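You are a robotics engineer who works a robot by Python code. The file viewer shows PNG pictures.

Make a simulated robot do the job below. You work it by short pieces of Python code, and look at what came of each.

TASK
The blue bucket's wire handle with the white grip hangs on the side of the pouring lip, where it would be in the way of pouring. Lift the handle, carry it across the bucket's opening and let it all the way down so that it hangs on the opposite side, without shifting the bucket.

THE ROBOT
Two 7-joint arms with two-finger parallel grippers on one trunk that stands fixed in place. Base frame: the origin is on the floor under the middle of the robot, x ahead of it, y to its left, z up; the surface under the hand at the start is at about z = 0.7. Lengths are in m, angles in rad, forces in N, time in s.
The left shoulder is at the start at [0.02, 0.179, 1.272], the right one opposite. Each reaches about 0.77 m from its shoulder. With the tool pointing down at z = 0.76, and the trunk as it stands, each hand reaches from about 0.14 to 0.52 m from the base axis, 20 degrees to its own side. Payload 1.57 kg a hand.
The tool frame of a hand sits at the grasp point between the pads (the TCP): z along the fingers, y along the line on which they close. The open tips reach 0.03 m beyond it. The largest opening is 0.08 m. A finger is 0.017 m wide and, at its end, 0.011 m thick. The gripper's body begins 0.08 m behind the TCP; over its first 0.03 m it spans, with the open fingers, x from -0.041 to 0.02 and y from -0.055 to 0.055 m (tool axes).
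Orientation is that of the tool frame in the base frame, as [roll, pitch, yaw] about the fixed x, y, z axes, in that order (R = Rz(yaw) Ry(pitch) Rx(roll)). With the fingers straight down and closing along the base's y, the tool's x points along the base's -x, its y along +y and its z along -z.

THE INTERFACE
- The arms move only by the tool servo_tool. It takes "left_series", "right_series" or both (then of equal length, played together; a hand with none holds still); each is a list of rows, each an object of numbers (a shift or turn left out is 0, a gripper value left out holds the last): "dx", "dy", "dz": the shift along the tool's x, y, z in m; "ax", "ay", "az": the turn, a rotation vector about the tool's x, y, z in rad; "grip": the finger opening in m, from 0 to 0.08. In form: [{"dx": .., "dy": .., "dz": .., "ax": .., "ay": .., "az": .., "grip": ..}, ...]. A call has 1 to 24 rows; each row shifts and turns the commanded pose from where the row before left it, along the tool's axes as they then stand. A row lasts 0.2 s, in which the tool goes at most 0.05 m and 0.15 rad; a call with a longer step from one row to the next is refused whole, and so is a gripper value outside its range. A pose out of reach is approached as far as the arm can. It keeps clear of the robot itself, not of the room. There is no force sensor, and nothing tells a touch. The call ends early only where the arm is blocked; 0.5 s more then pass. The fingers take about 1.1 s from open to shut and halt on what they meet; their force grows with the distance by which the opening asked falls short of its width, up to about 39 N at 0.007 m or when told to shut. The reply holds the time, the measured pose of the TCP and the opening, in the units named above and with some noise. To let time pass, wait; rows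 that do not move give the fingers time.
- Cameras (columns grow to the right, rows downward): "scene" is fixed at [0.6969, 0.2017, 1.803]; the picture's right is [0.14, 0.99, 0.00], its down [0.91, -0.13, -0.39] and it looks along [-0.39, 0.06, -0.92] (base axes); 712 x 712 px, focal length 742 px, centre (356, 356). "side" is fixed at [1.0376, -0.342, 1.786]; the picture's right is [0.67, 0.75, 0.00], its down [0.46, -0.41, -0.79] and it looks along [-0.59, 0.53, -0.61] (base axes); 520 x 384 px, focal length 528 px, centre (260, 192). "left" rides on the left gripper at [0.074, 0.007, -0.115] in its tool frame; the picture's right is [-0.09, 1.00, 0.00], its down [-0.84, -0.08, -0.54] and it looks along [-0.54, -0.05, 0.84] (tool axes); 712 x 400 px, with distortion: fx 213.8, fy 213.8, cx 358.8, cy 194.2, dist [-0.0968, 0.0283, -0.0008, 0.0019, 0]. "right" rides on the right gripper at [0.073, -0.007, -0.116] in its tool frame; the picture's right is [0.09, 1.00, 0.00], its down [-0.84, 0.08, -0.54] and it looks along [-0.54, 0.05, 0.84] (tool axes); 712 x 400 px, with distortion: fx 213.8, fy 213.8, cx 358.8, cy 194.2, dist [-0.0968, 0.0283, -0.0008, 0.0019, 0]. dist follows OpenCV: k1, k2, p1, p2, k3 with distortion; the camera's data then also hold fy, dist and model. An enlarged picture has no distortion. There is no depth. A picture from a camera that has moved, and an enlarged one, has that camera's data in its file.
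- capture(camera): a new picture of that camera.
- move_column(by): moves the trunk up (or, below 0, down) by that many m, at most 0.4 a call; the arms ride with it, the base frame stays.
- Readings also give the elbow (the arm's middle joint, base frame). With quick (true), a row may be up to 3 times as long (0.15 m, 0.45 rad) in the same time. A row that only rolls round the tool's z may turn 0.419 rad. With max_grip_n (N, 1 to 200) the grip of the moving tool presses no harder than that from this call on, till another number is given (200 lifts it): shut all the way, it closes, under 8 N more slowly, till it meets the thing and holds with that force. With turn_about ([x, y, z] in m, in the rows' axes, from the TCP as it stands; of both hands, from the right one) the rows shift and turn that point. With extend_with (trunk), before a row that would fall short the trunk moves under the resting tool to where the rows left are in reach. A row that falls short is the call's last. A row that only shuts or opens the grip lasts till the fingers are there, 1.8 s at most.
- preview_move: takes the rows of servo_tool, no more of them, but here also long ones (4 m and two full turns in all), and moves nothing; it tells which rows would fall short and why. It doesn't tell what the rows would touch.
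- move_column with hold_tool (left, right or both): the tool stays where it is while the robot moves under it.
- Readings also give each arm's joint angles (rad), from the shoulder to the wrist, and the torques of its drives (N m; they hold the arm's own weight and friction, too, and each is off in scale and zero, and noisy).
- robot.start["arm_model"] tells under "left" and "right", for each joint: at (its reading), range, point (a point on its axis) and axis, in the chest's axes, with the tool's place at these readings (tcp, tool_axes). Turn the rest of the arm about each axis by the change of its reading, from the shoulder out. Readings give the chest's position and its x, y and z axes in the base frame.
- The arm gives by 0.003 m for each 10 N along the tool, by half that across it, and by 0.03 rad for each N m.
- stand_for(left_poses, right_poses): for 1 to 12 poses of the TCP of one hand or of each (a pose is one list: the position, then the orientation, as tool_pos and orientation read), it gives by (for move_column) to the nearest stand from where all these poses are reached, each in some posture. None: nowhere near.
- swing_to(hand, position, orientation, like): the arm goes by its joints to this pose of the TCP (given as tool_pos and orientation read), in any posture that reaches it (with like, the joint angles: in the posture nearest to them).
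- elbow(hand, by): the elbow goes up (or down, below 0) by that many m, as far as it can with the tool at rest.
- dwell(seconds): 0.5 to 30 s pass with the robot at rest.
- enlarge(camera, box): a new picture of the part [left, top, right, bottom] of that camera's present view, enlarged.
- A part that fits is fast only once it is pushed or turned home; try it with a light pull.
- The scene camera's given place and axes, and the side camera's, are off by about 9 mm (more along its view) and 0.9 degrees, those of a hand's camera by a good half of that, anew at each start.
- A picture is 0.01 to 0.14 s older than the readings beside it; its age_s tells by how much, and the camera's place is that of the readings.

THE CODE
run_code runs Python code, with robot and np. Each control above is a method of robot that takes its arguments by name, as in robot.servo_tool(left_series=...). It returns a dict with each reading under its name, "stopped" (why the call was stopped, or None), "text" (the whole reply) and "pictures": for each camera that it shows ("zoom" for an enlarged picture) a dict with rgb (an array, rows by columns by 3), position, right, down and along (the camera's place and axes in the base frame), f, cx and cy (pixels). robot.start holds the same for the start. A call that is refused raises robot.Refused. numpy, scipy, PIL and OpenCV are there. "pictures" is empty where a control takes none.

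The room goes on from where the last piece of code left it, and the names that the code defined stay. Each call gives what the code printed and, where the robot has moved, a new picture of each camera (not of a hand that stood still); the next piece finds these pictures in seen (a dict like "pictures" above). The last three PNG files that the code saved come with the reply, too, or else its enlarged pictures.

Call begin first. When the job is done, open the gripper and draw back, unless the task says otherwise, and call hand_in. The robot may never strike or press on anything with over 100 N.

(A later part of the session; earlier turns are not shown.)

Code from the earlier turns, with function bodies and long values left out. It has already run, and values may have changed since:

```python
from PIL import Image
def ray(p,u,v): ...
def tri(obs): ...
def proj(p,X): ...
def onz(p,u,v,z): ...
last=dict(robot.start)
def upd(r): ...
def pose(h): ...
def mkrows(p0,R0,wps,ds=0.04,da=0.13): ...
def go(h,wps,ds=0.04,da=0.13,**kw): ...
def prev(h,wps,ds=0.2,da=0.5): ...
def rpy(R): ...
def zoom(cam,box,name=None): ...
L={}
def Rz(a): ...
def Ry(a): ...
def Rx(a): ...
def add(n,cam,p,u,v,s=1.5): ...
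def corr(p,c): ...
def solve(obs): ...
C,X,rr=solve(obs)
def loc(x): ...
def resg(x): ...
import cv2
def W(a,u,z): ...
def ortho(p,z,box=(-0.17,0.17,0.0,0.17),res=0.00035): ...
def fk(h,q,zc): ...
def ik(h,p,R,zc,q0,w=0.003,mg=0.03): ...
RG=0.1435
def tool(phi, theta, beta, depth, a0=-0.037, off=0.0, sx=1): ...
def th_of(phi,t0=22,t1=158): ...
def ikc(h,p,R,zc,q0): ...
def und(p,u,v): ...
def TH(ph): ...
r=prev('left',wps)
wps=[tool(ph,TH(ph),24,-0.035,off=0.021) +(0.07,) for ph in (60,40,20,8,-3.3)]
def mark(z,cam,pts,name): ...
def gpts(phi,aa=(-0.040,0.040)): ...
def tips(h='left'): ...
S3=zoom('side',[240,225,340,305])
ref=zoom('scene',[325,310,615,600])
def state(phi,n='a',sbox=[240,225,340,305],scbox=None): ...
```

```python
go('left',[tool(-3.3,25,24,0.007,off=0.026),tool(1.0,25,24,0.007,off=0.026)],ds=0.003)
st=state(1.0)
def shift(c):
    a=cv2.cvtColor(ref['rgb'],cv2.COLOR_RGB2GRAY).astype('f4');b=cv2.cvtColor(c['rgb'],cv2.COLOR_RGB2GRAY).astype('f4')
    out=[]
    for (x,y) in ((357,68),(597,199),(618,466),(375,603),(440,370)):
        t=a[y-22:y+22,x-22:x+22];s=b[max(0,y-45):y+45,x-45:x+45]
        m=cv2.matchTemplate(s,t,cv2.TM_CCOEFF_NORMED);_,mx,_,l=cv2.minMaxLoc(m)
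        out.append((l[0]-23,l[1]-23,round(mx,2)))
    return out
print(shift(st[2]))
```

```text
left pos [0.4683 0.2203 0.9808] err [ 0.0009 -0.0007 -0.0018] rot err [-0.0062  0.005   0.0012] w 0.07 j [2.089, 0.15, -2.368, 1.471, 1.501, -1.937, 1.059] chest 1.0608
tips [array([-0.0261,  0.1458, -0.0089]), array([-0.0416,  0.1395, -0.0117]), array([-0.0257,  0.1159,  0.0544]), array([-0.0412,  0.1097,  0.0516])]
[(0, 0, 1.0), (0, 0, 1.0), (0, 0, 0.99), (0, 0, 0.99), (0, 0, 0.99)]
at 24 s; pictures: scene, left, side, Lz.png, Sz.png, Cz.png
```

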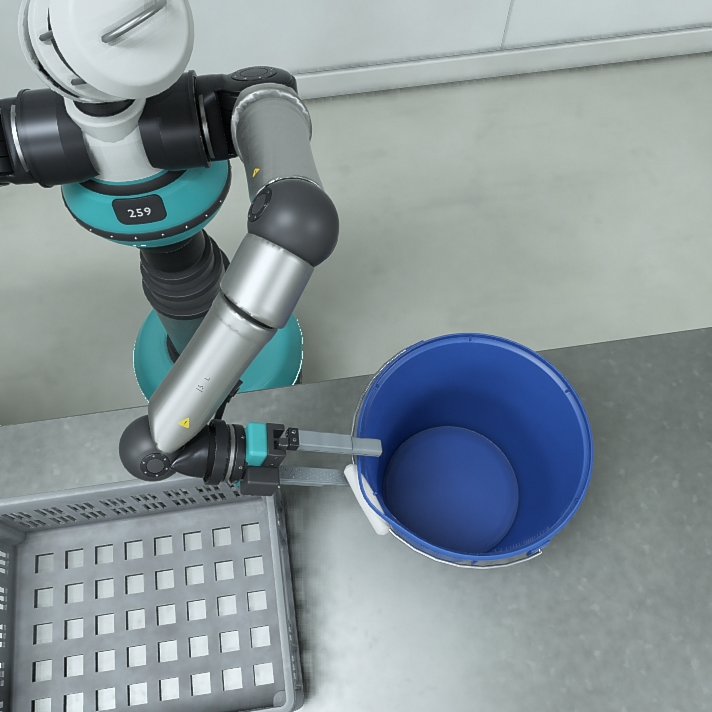

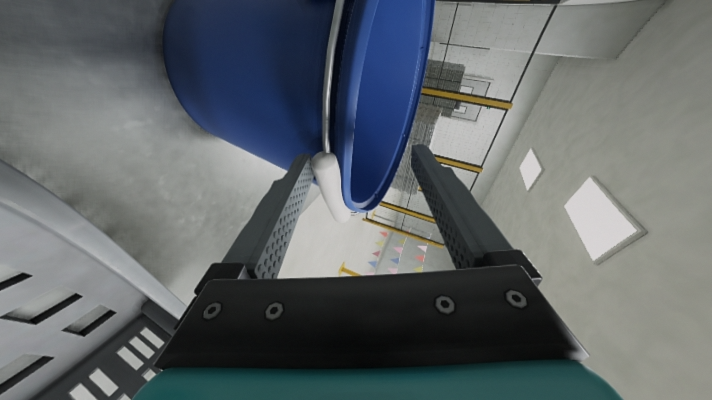

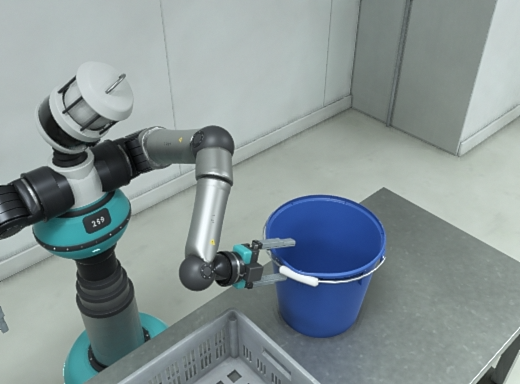

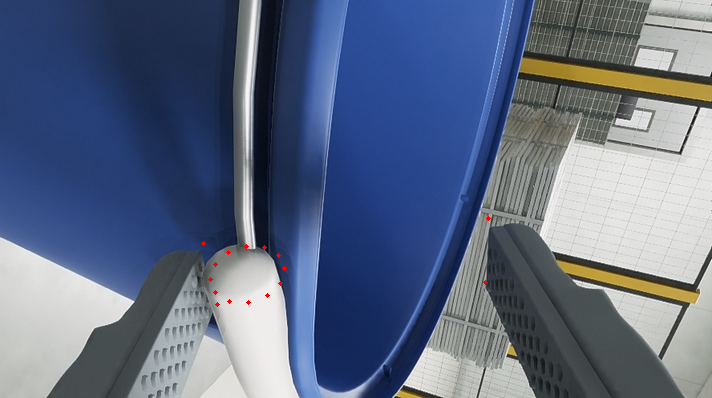

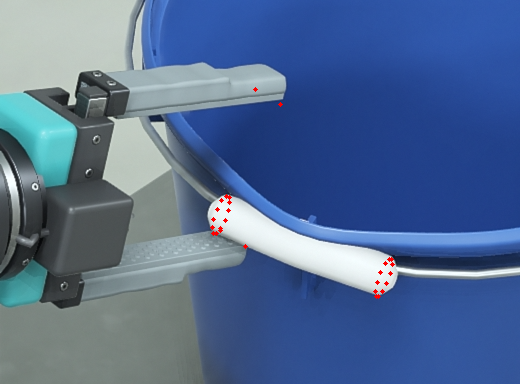

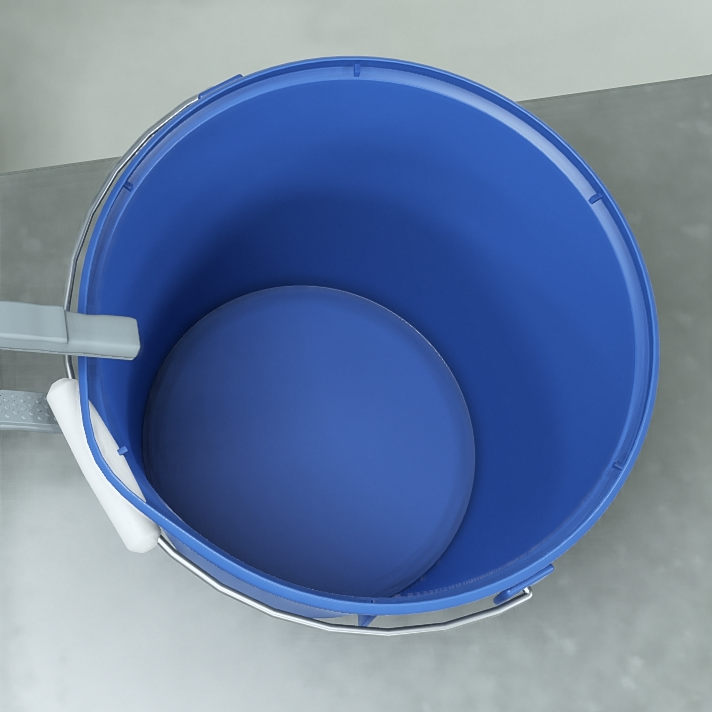

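```python
go('left',[tool(6,25,24,0.0065,off=0.026),tool(11,26,24,0.005,off=0.026),tool(15,28,24,0.006,off=0.026),tool(21,32,24,0.009,off=0.026)],ds=0.005)
st=state(21,sbox=[235,205,345,300]);print(shift(st[2]))
```

```text
left pos [0.4624 0.236  1.0314] err [-0.0007  0.0005  0.0001] rot err [ 0.0024 -0.0048 -0.0007] w 0.07 j [2.243, 0.258, -2.327, 1.543, 1.534, -1.913, 1.011] chest 1.0612
tips [array([-0.0258,  0.134 ,  0.0415]), array([-0.0413,  0.1281,  0.0377]), array([-0.0261,  0.0969,  0.1008]), array([-0.0416,  0.0911,  0.0971])]
[(1, 0, 0.99), (1, 0, 0.99), (1, -1, 0.98), (-5, 6, 0.83), (0, -1, 0.99)]
at 27 s; pictures: scene, left, side, Lz.png, Sz.png, Cz.png
```

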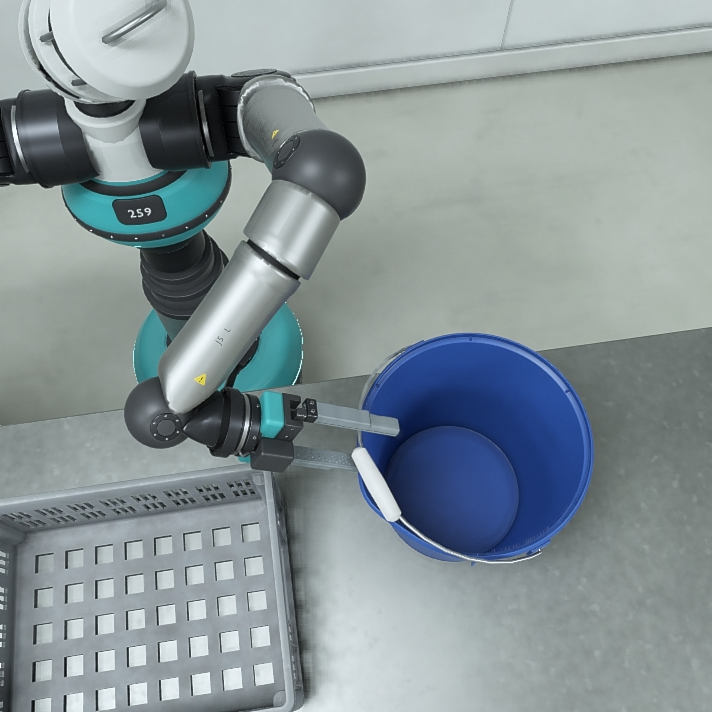

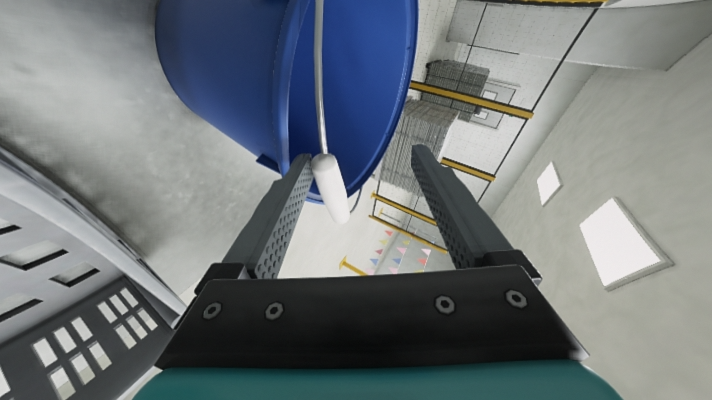

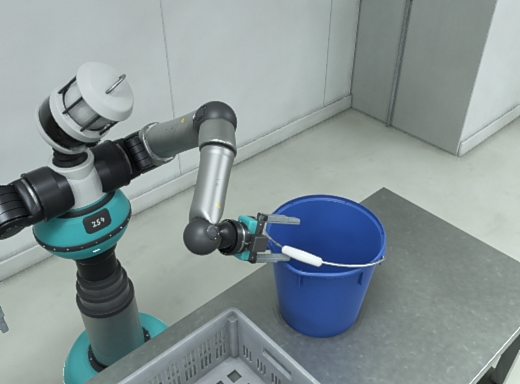

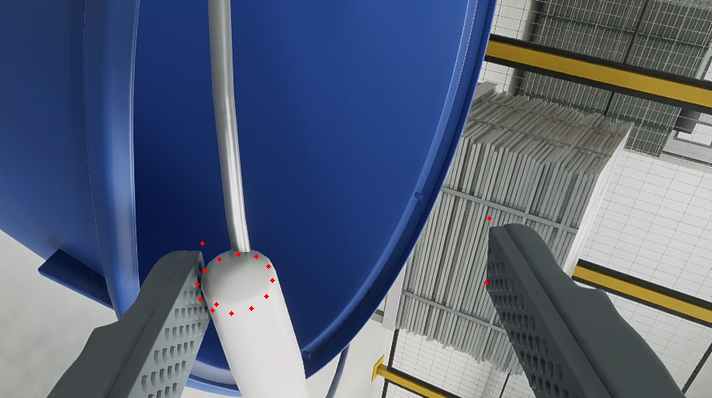

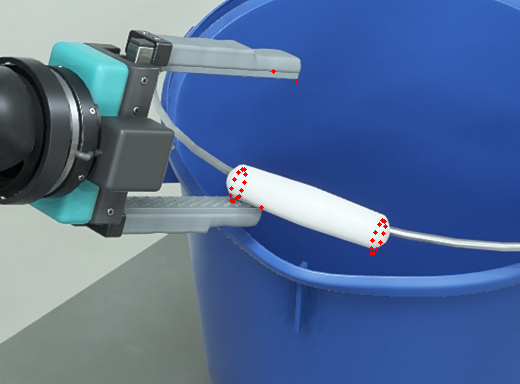

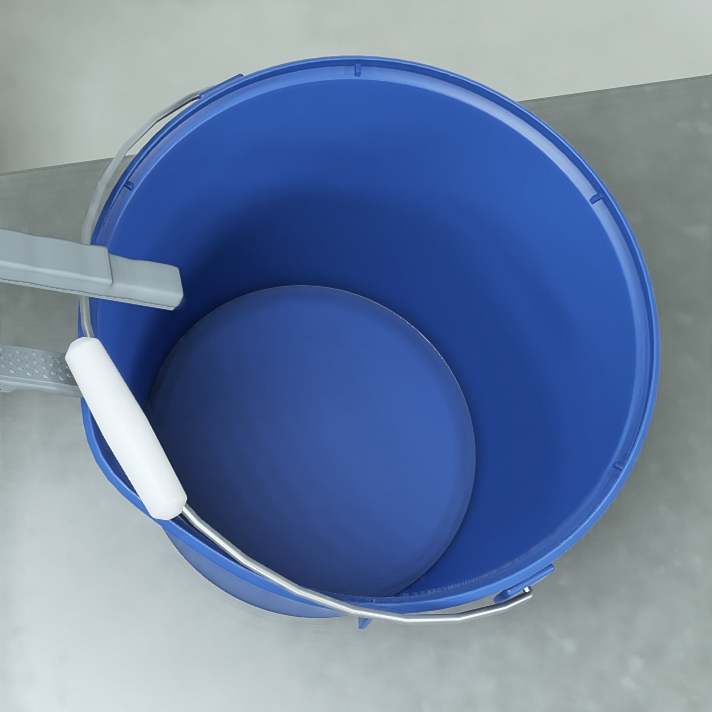

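```python
go('left',[tool(28,37,24,0.014,a0=-0.034,off=0.026),tool(36,43,24,0.020,a0=-0.030,off=0.026)],ds=0.007,da=0.04)
p,R=tool(45.5,45,24,0.020,a0=-0.030,off=0.002)
go('left',[(p,R)],ds=0.004)
r=upd(robot.servo_tool(left_series=[dict(grip=float(g)) for g in np.linspace(0.064,0.024,9)]+[{}]))
print(last['left_width'])
st=state(45.5,sbox=[235,185,355,290]);print(shift(st[2]))
```

```text
left pos [0.4643 0.27   1.0574] err [0.0011 0.0011 0.0001] rot err [-0.0006  0.0021 -0.0044] w 0.07 j [2.339, 0.435, -2.278, 1.574, 1.539, -1.843, 0.941] chest 1.0612
left pos [0.4626 0.2657 1.0581] err [-0.0008 -0.0027  0.0002] rot err [0.0058 0.001  0.0067] w 0.07 j [2.34, 0.445, -2.264, 1.576, 1.552, -1.84, 0.958] chest 1.0612
0.0246
tips [array([-0.0163,  0.0976,  0.0857]), array([-0.0318,  0.0928,  0.0808]), array([-0.0164,  0.0803,  0.1031]), array([-0.0319,  0.0755,  0.0983])]
[(0, 1, 0.98), (1, -1, 0.99), (3, -1, 0.97), (4, 1, 0.98), (2, 1, 0.98)]
at 33 s; pictures: scene, left, side, Lz.png, Sz.png, Cz.png
```

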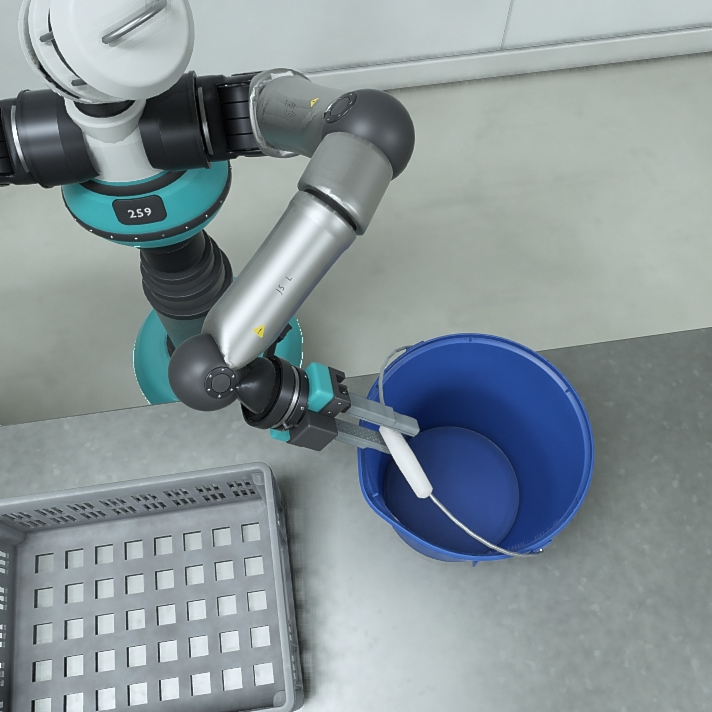

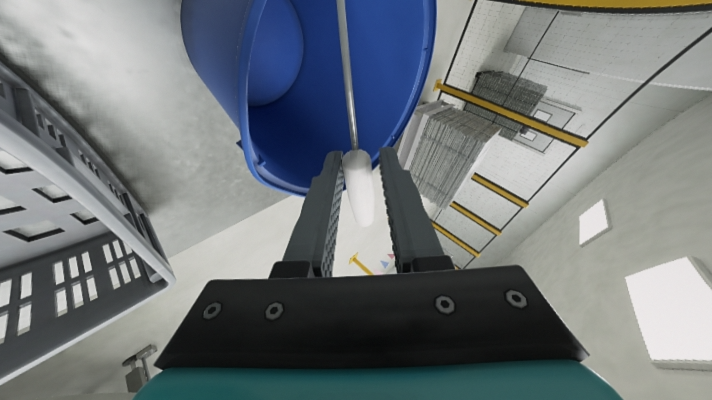

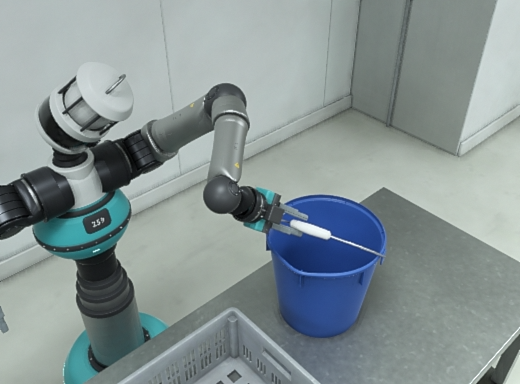

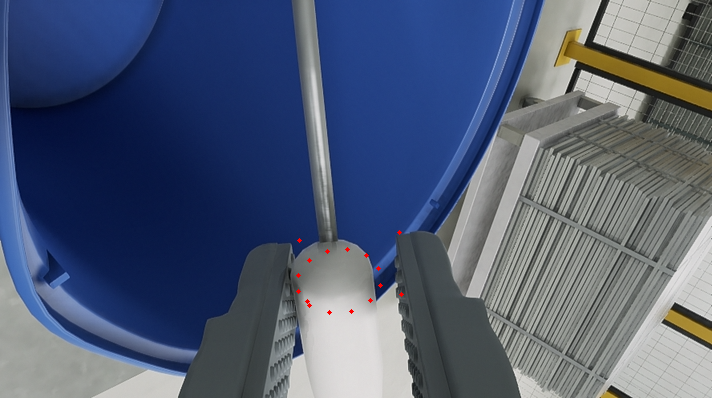

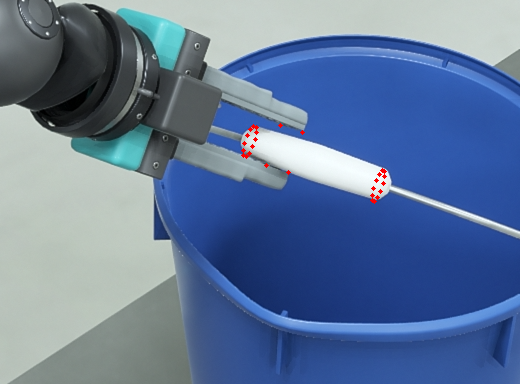

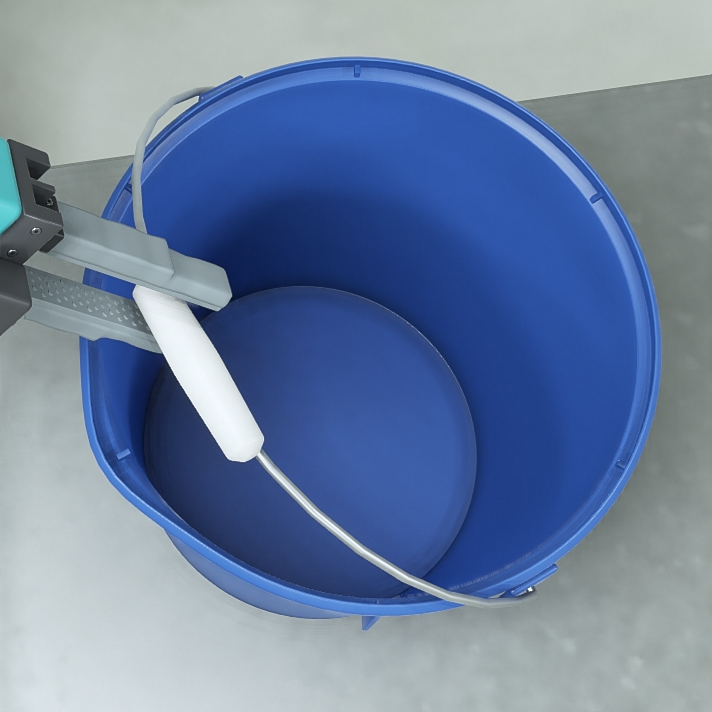

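```python
go('left',[tool(ph,ph,24,0.0185,a0=-0.030,off=0.002) for ph in np.linspace(48,84,15)],ds=0.012,da=0.08)
st=state(84,sbox=[255,160,385,270]);print(shift(st[2]))
```

```text
left pos [0.4337 0.3533 1.0996] err [ 0.0019 -0.001  -0.0014] rot err [-0.0018 -0.0032 -0.0077] w 0.0246 j [2.555, 1.018, -2.115, 1.618, 1.679, -1.66, 0.778] chest 1.0615
tips [array([-0.0133,  0.0256,  0.1269]), array([-0.0288,  0.0248,  0.12  ]), array([-0.0131,  0.0012,  0.1294]), array([-0.0286,  0.0003,  0.1225])]
[(-23, -10, 0.4), (1, -1, 0.99), (3, -1, 0.97), (4, 1, 0.98), (-23, 11, 0.5)]
at 37 s; pictures: scene, left, side, Lz.png, Sz.png, Cz.png
```

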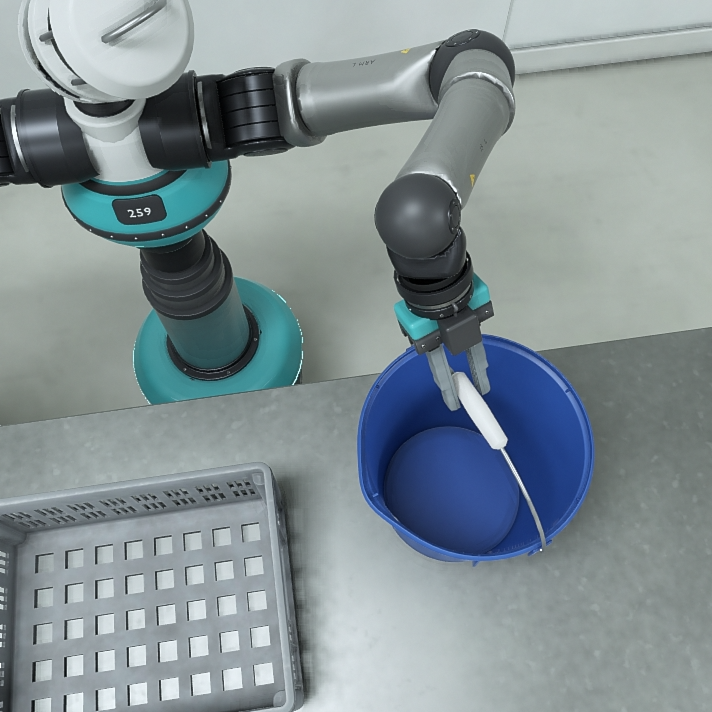

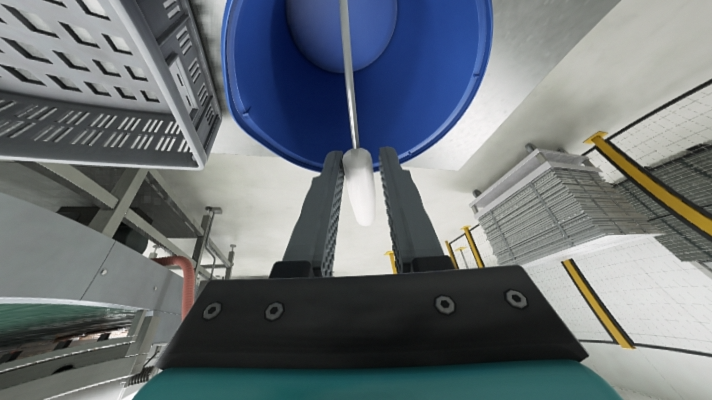

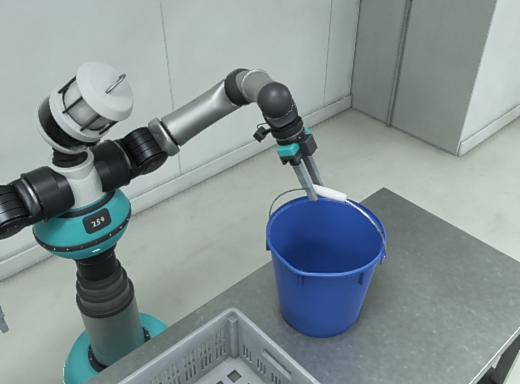

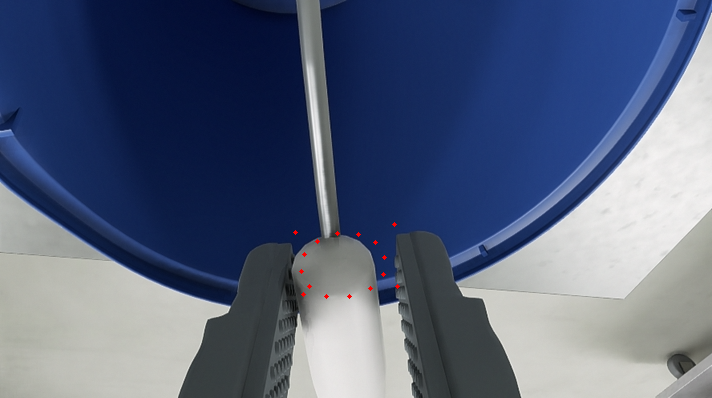

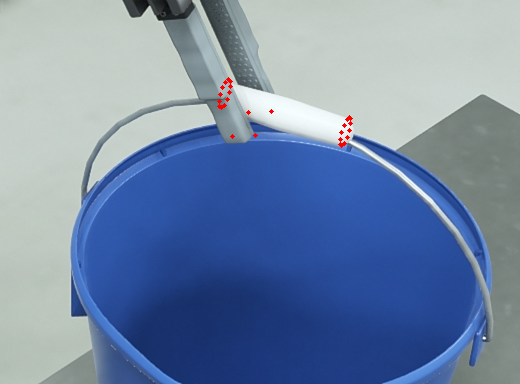

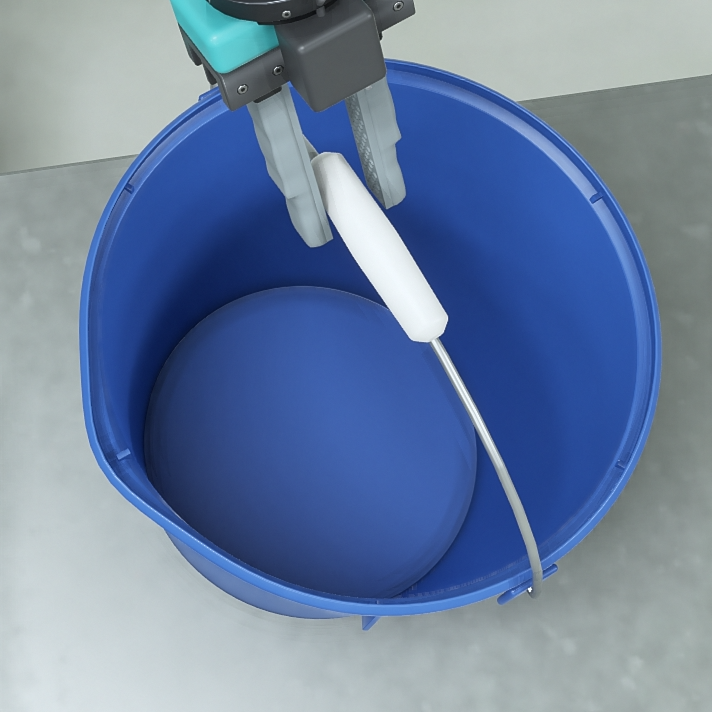

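```python
wps=[tool(ph,ph,24,d,a0=a,off=0.001) for ph,d,a in zip(np.linspace(86,100,8),np.linspace(0.0175,0.011,8),np.linspace(-0.030,-0.032,8))]
wps+=[tool(ph,ph,24,0.011,a0=-0.032,off=-0.002) for ph in np.linspace(102.5,125,10)]
go('left',wps,ds=0.012,da=0.08)
st=state(125,sbox=[290,150,410,260]);print(shift(st[2]))
```

```text
left pos [0.3914 0.4503 1.0802] err [-0.0002 -0.0008 -0.0004] rot err [0.0034 0.0007 0.0051] w 0.0246 j [2.562, 1.51, -1.979, 1.407, 1.957, -1.557, 0.483] chest 1.0615
tips [array([-0.0201, -0.0662,  0.1199]), array([-0.0356, -0.0622,  0.1142]), array([-0.0202, -0.0864,  0.1059]), array([-0.0357, -0.0824,  0.1002])]
[(0, 1, 0.98), (-6, 23, 0.34), (-13, 23, 0.65), (4, 1, 0.98), (2, 1, 0.98)]
at 41 s; pictures: scene, left, side, Lz.png, Sz.png, Cz.png
```

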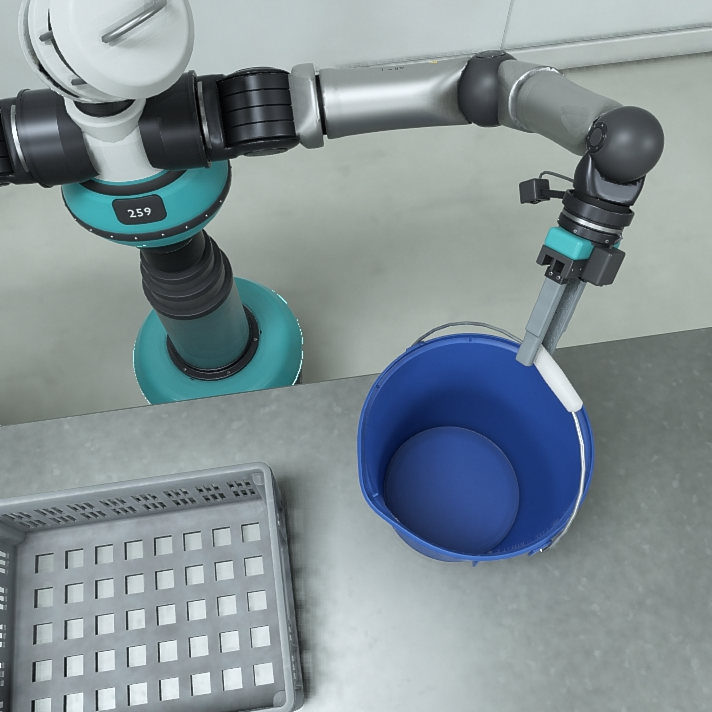

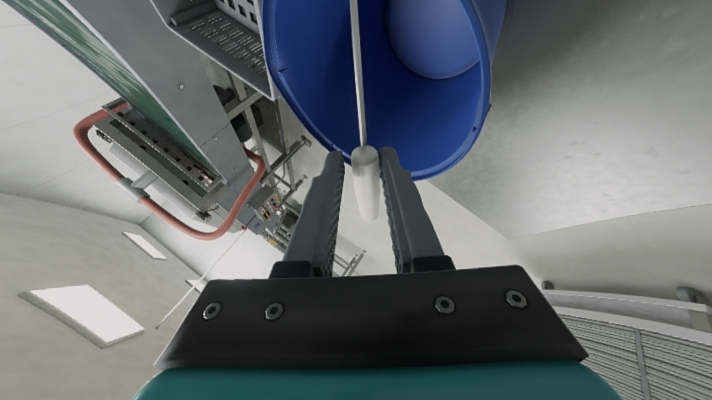

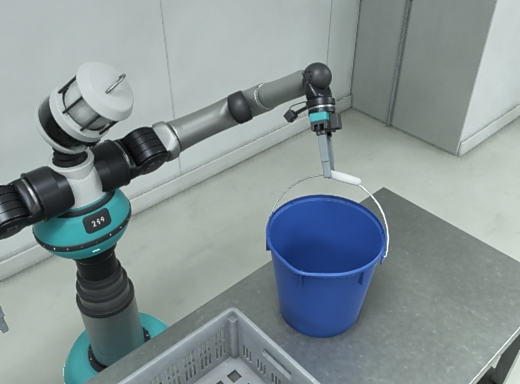

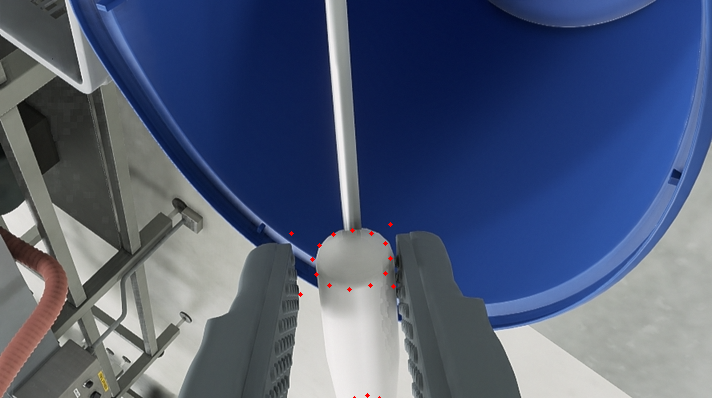

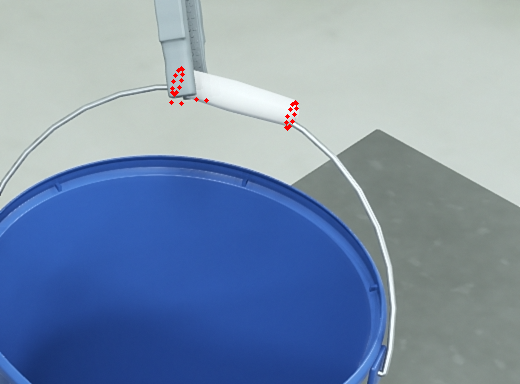

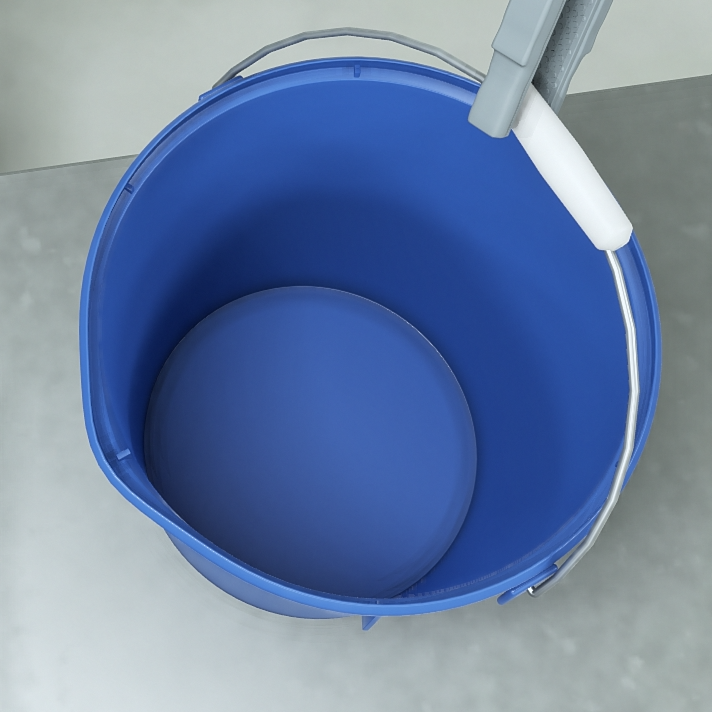

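```python
wps=[tool(ph,ph+dth,24,0.011,a0=-0.032,off=-0.003) for ph,dth in zip(np.linspace(127.5,140,6),np.linspace(0,2,6))]
go('left',wps,ds=0.012,da=0.08)
r=upd(robot.servo_tool(left_series=[dict(grip=float(g)) for g in np.linspace(0.029,0.070,11)]+[{}]))
print(last['left_width'])
go('left',[tool(ph,th,24,0.009,a0=-0.032,off=-0.026) for ph,th in ((151,144),(154,146),(157,148),(160,150))],ds=0.012,da=0.08)
st=state(160,sbox=[310,150,430,260],scbox=[325,310,615,600]);print(shift(st[2]))
```

```text
left pos [0.3802 0.4814 1.0547] err [-0.0008  0.001   0.0017] rot err [-0.0024 -0.0057 -0.0009] w 0.0246 j [2.491, 1.628, -2.004, 1.251, 2.206, -1.487, 0.305] chest 1.0615
0.0698
left pos [0.3729 0.4949 1.0289] err [-0.0017 -0.001   0.    ] rot err [-0.0008 -0.0023  0.0015] w 0.0698 j [2.445, 1.679, -2.059, 1.18, 2.361, -1.456, 0.194] chest 1.0615
tips [array([-0.0225, -0.1   ,  0.0996]), array([-0.038 , -0.094 ,  0.0961]), array([-0.0224, -0.1348,  0.0391]), array([-0.0379, -0.1288,  0.0356])]
[(0, 1, 0.96), (1, -1, 0.65), (-15, 1, 0.69), (4, 1, 0.98), (1, 0, 0.99)]
at 47 s; pictures: scene, left, side, Lz.png, Sz.png, Cz.png
```

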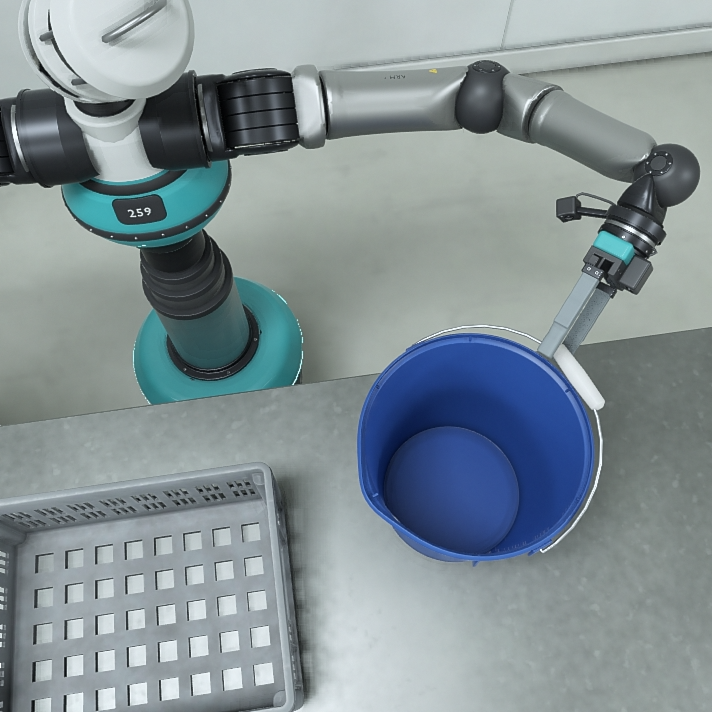

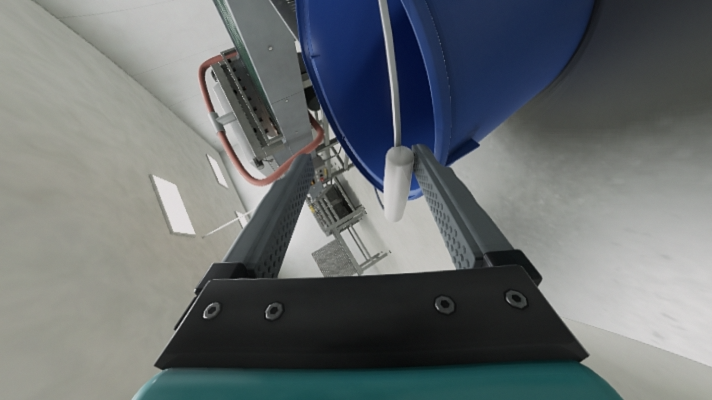

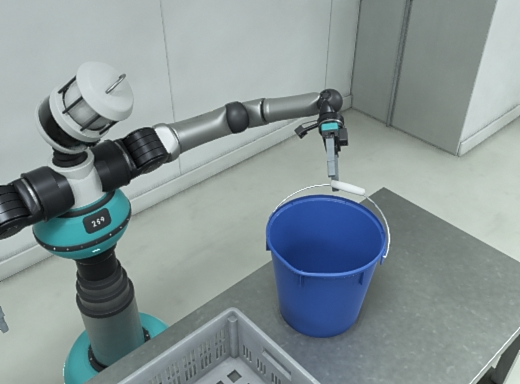

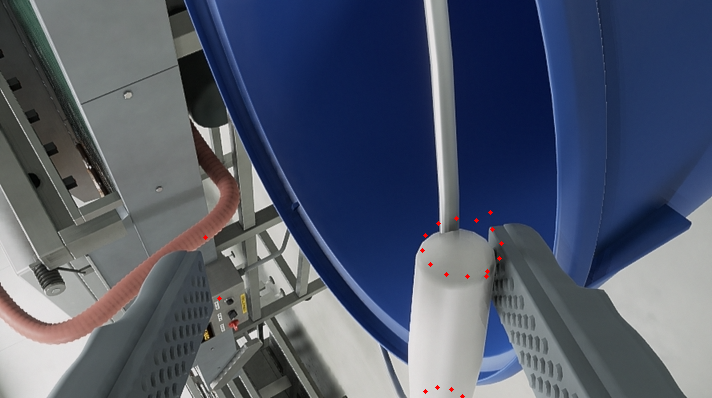

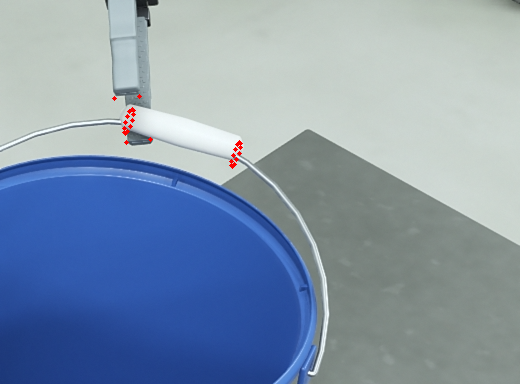

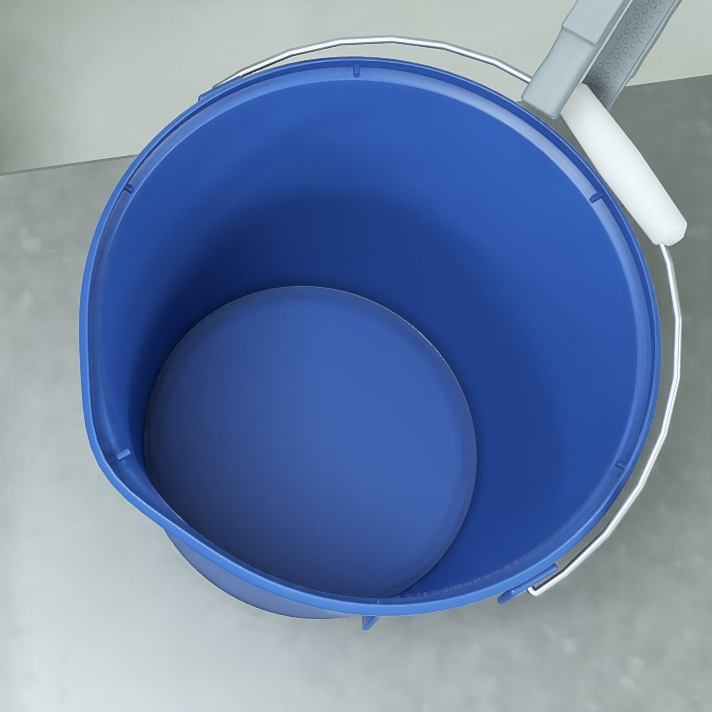

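```python
go('left',[tool(ph,th,24,d,a0=-0.032,off=-0.026) for ph,th,d in ((162,150,0.0075),(164,150,0.006),(166,150,0.005),(168,150,0.0045),(170,150,0.005),(173,151,0.0055))],ds=0.012,da=0.08)
st=state(173,sbox=[310,160,430,270],scbox=[325,310,615,600]);print(shift(st[2]))
```

```text
left pos [0.3706 0.5069 0.9993] err [0.001  0.0012 0.0005] rot err [-0.0022 -0.0013  0.0021] w 0.0698 j [2.396, 1.691, -2.126, 1.127, 2.44, -1.433, 0.079] chest 1.0615
tips [array([-0.0205, -0.1124,  0.0706]), array([-0.0361, -0.1063,  0.0673]), array([-0.0206, -0.1461,  0.0095]), array([-0.0361, -0.14  ,  0.0062])]
[(0, -3, 0.77), (-19, -23, 0.43), (3, -1, 0.74), (4, 1, 0.98), (1, 0, 0.99)]
at 48 s; pictures: scene, left, side, Lz.png, Sz.png, Cz.png
```

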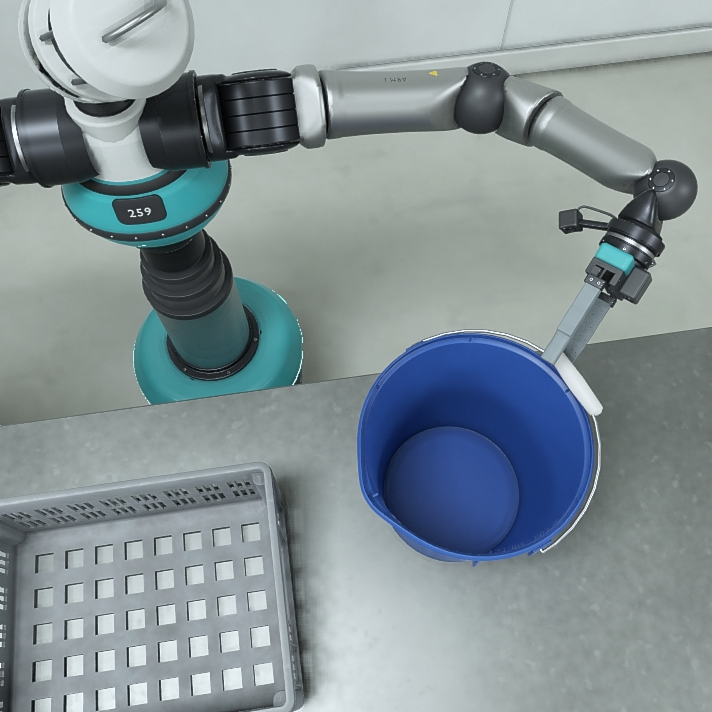

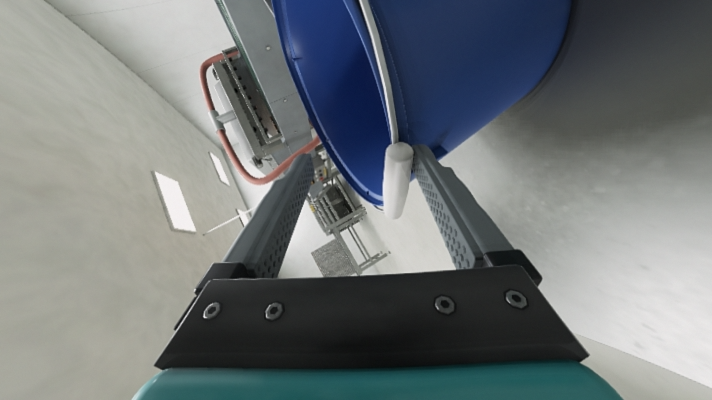

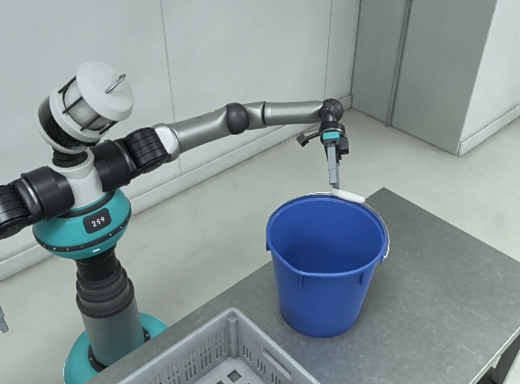

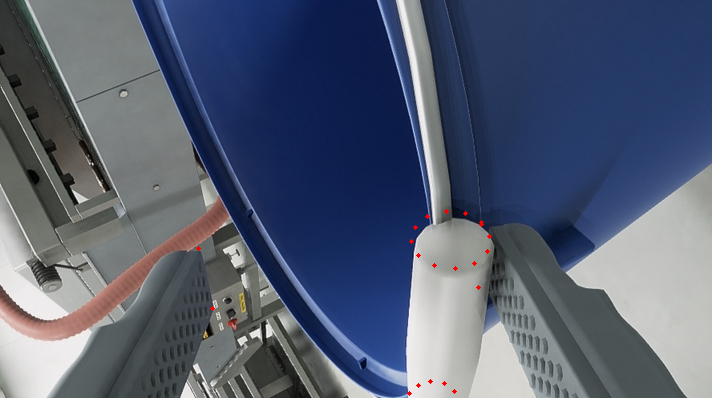

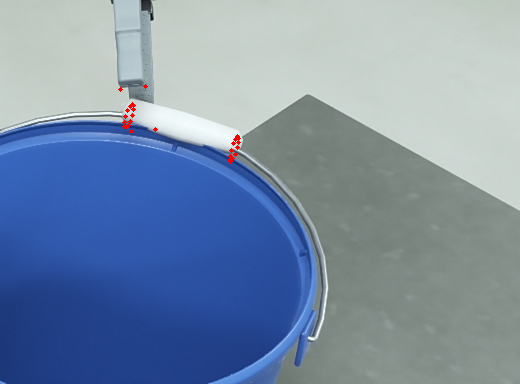

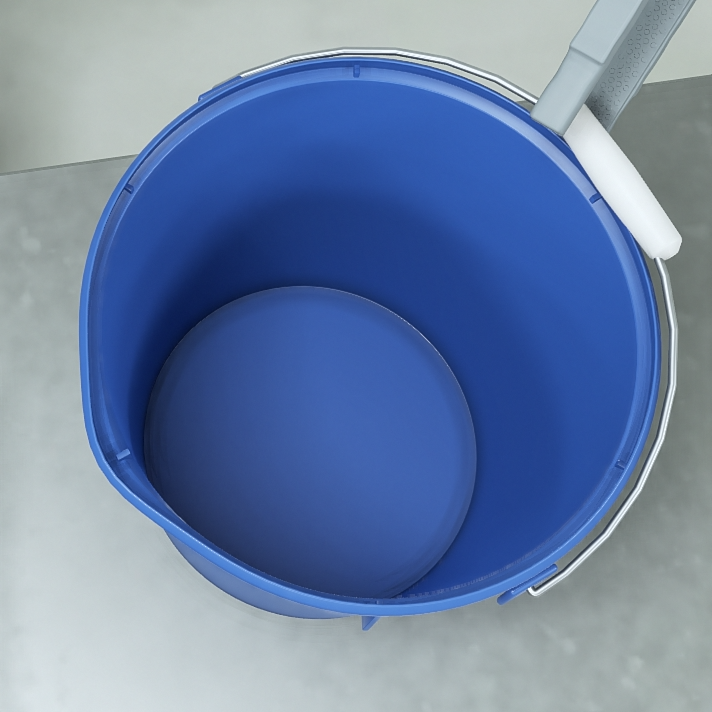

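```python
go('left',[tool(ph,th,24,d,a0=-0.032,off=-0.026) for ph,th,d in ((175,151.5,0.0065),(177,152,0.007),(179,152,0.007),(181,152.5,0.007),(182.5,153,0.007),(184,153,0.007),(185.5,153.5,0.007),(187,154,0.007))],ds=0.012,da=0.08)
upd(robot.dwell(seconds=0.7))
st=state(183.3,sbox=[310,160,430,270],scbox=[325,310,615,600]);print(shift(st[2]))
```

```text
left pos [0.3682 0.5047 0.963 ] err [-0.0018 -0.0017  0.0002] rot err [-0.0029  0.0004 -0.004 ] w 0.0697 j [2.431, 1.719, -2.292, 1.114, 2.548, -1.386, -0.035] chest 1.0615
tips [array([-0.0236, -0.1121,  0.0363]), array([-0.0392, -0.1059,  0.0333]), array([-0.0236, -0.1425, -0.0264]), array([-0.0392, -0.1363, -0.0294])]
[(-1, 1, 0.99), (0, -1, 0.69), (-1, 5, 0.68), (4, 1, 0.98), (2, 2, 0.98)]
at 51 s; pictures: scene, left, side, Lz.png, Sz.png, Cz.png
```

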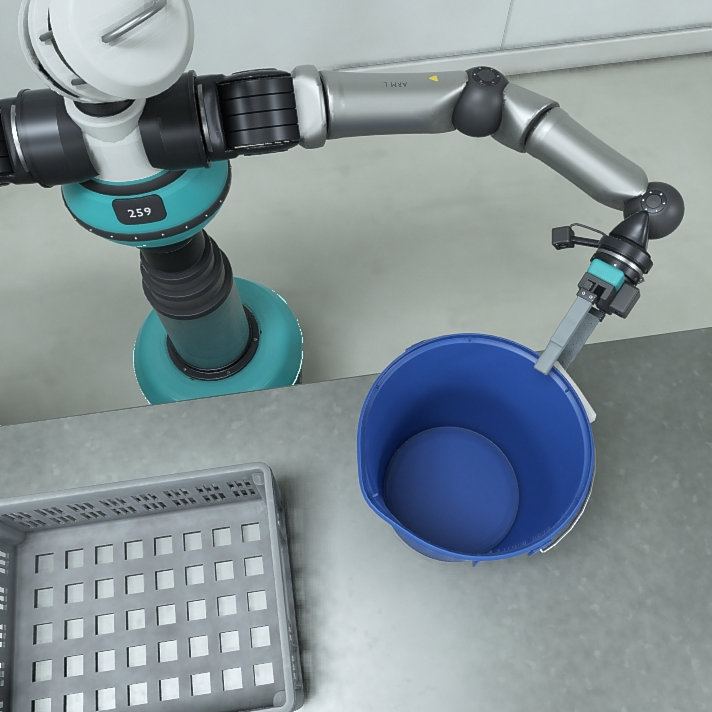

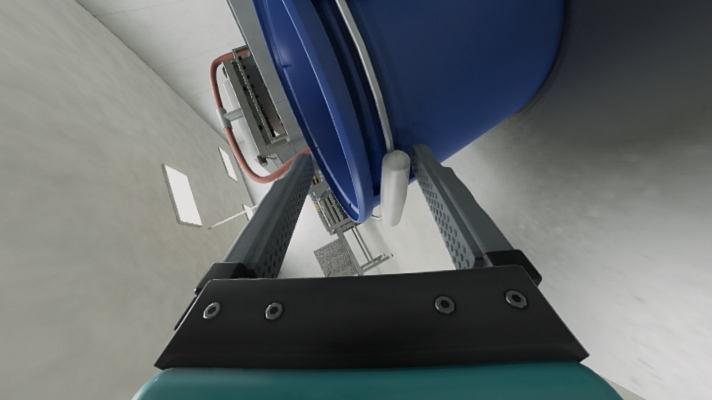

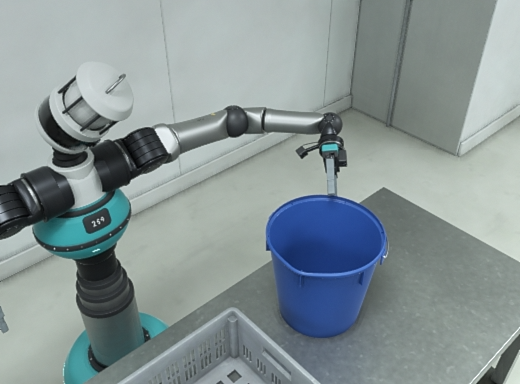

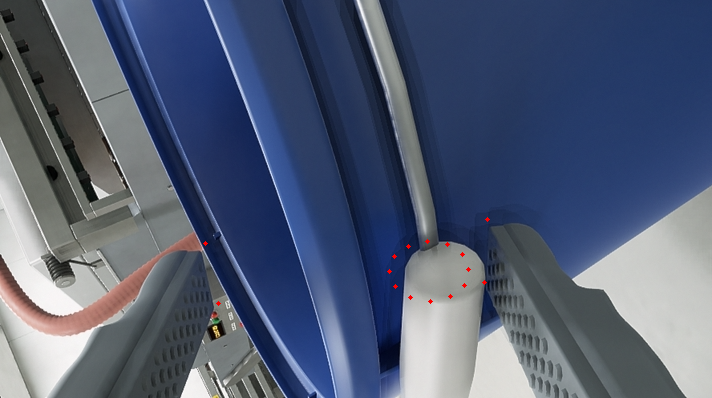

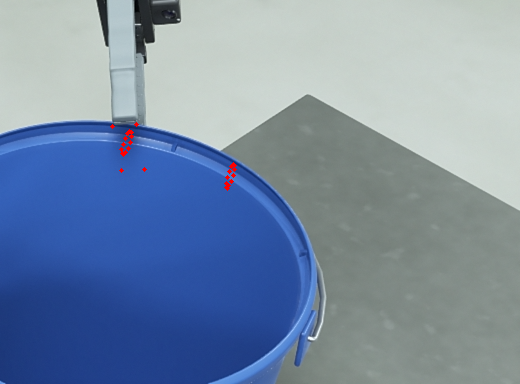

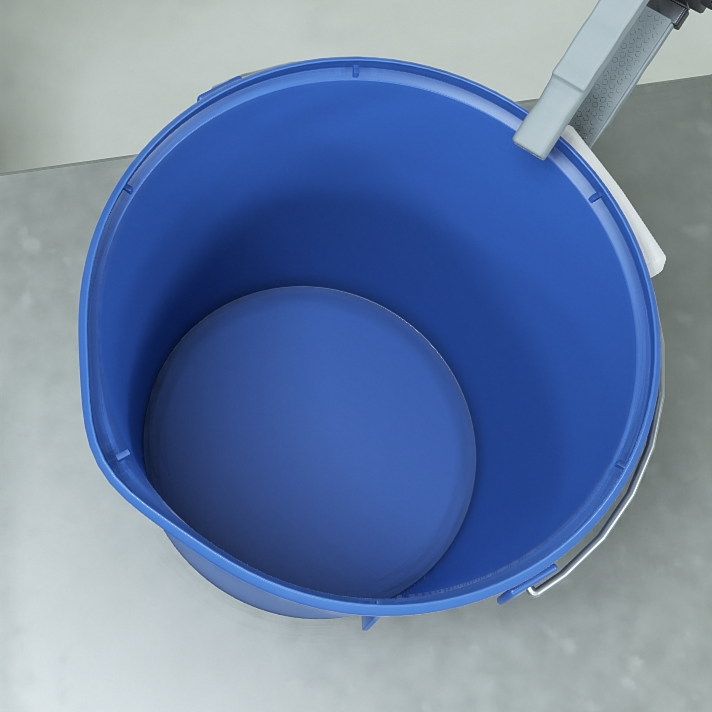

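```python
before=st[2]
go('left',[tool(189,154,24,0.004,a0=-0.032,off=-0.026)],ds=0.003)
upd(robot.dwell(seconds=1.0))
st=state(185,sbox=[310,160,430,270],scbox=[325,310,615,600]);print(shift(st[2]))
def tm(a,b,x,y,h=14):
    a=cv2.cvtColor(a['rgb'],cv2.COLOR_RGB2GRAY).astype('f4');b=cv2.cvtColor(b['rgb'],cv2.COLOR_RGB2GRAY).astype('f4')
    m=cv2.matchTemplate(b[y-h-12:y+h+12,x-h-12:x+h+12],a[y-h:y+h,x-h:x+h],cv2.TM_CCOEFF_NORMED);_,mx,_,l=cv2.minMaxLoc(m);return l[0]-12,l[1]-12,round(mx,2)
print('grip far end moved by px',tm(before,st[2],662,266))
```

```text
left pos [0.3702 0.5093 0.9597] err [0.002  0.0017 0.0007] rot err [-0.0029  0.0004 -0.004 ] w 0.0697 j [2.426, 1.705, -2.318, 1.084, 2.578, -1.388, -0.066] chest 1.0615
tips [array([-0.0204, -0.1156,  0.033 ]), array([-0.0359, -0.1094,  0.03  ]), array([-0.0203, -0.146 , -0.0297]), array([-0.0359, -0.1398, -0.0327])]
[(-1, 1, 0.99), (0, -1, 0.69), (2, 0, 0.68), (4, 1, 0.98), (2, 2, 0.98)]
grip far end moved by px (0, 0, 1.0)
at 53 s; pictures: scene, left, side, Lz.png, Sz.png, Cz.png
```

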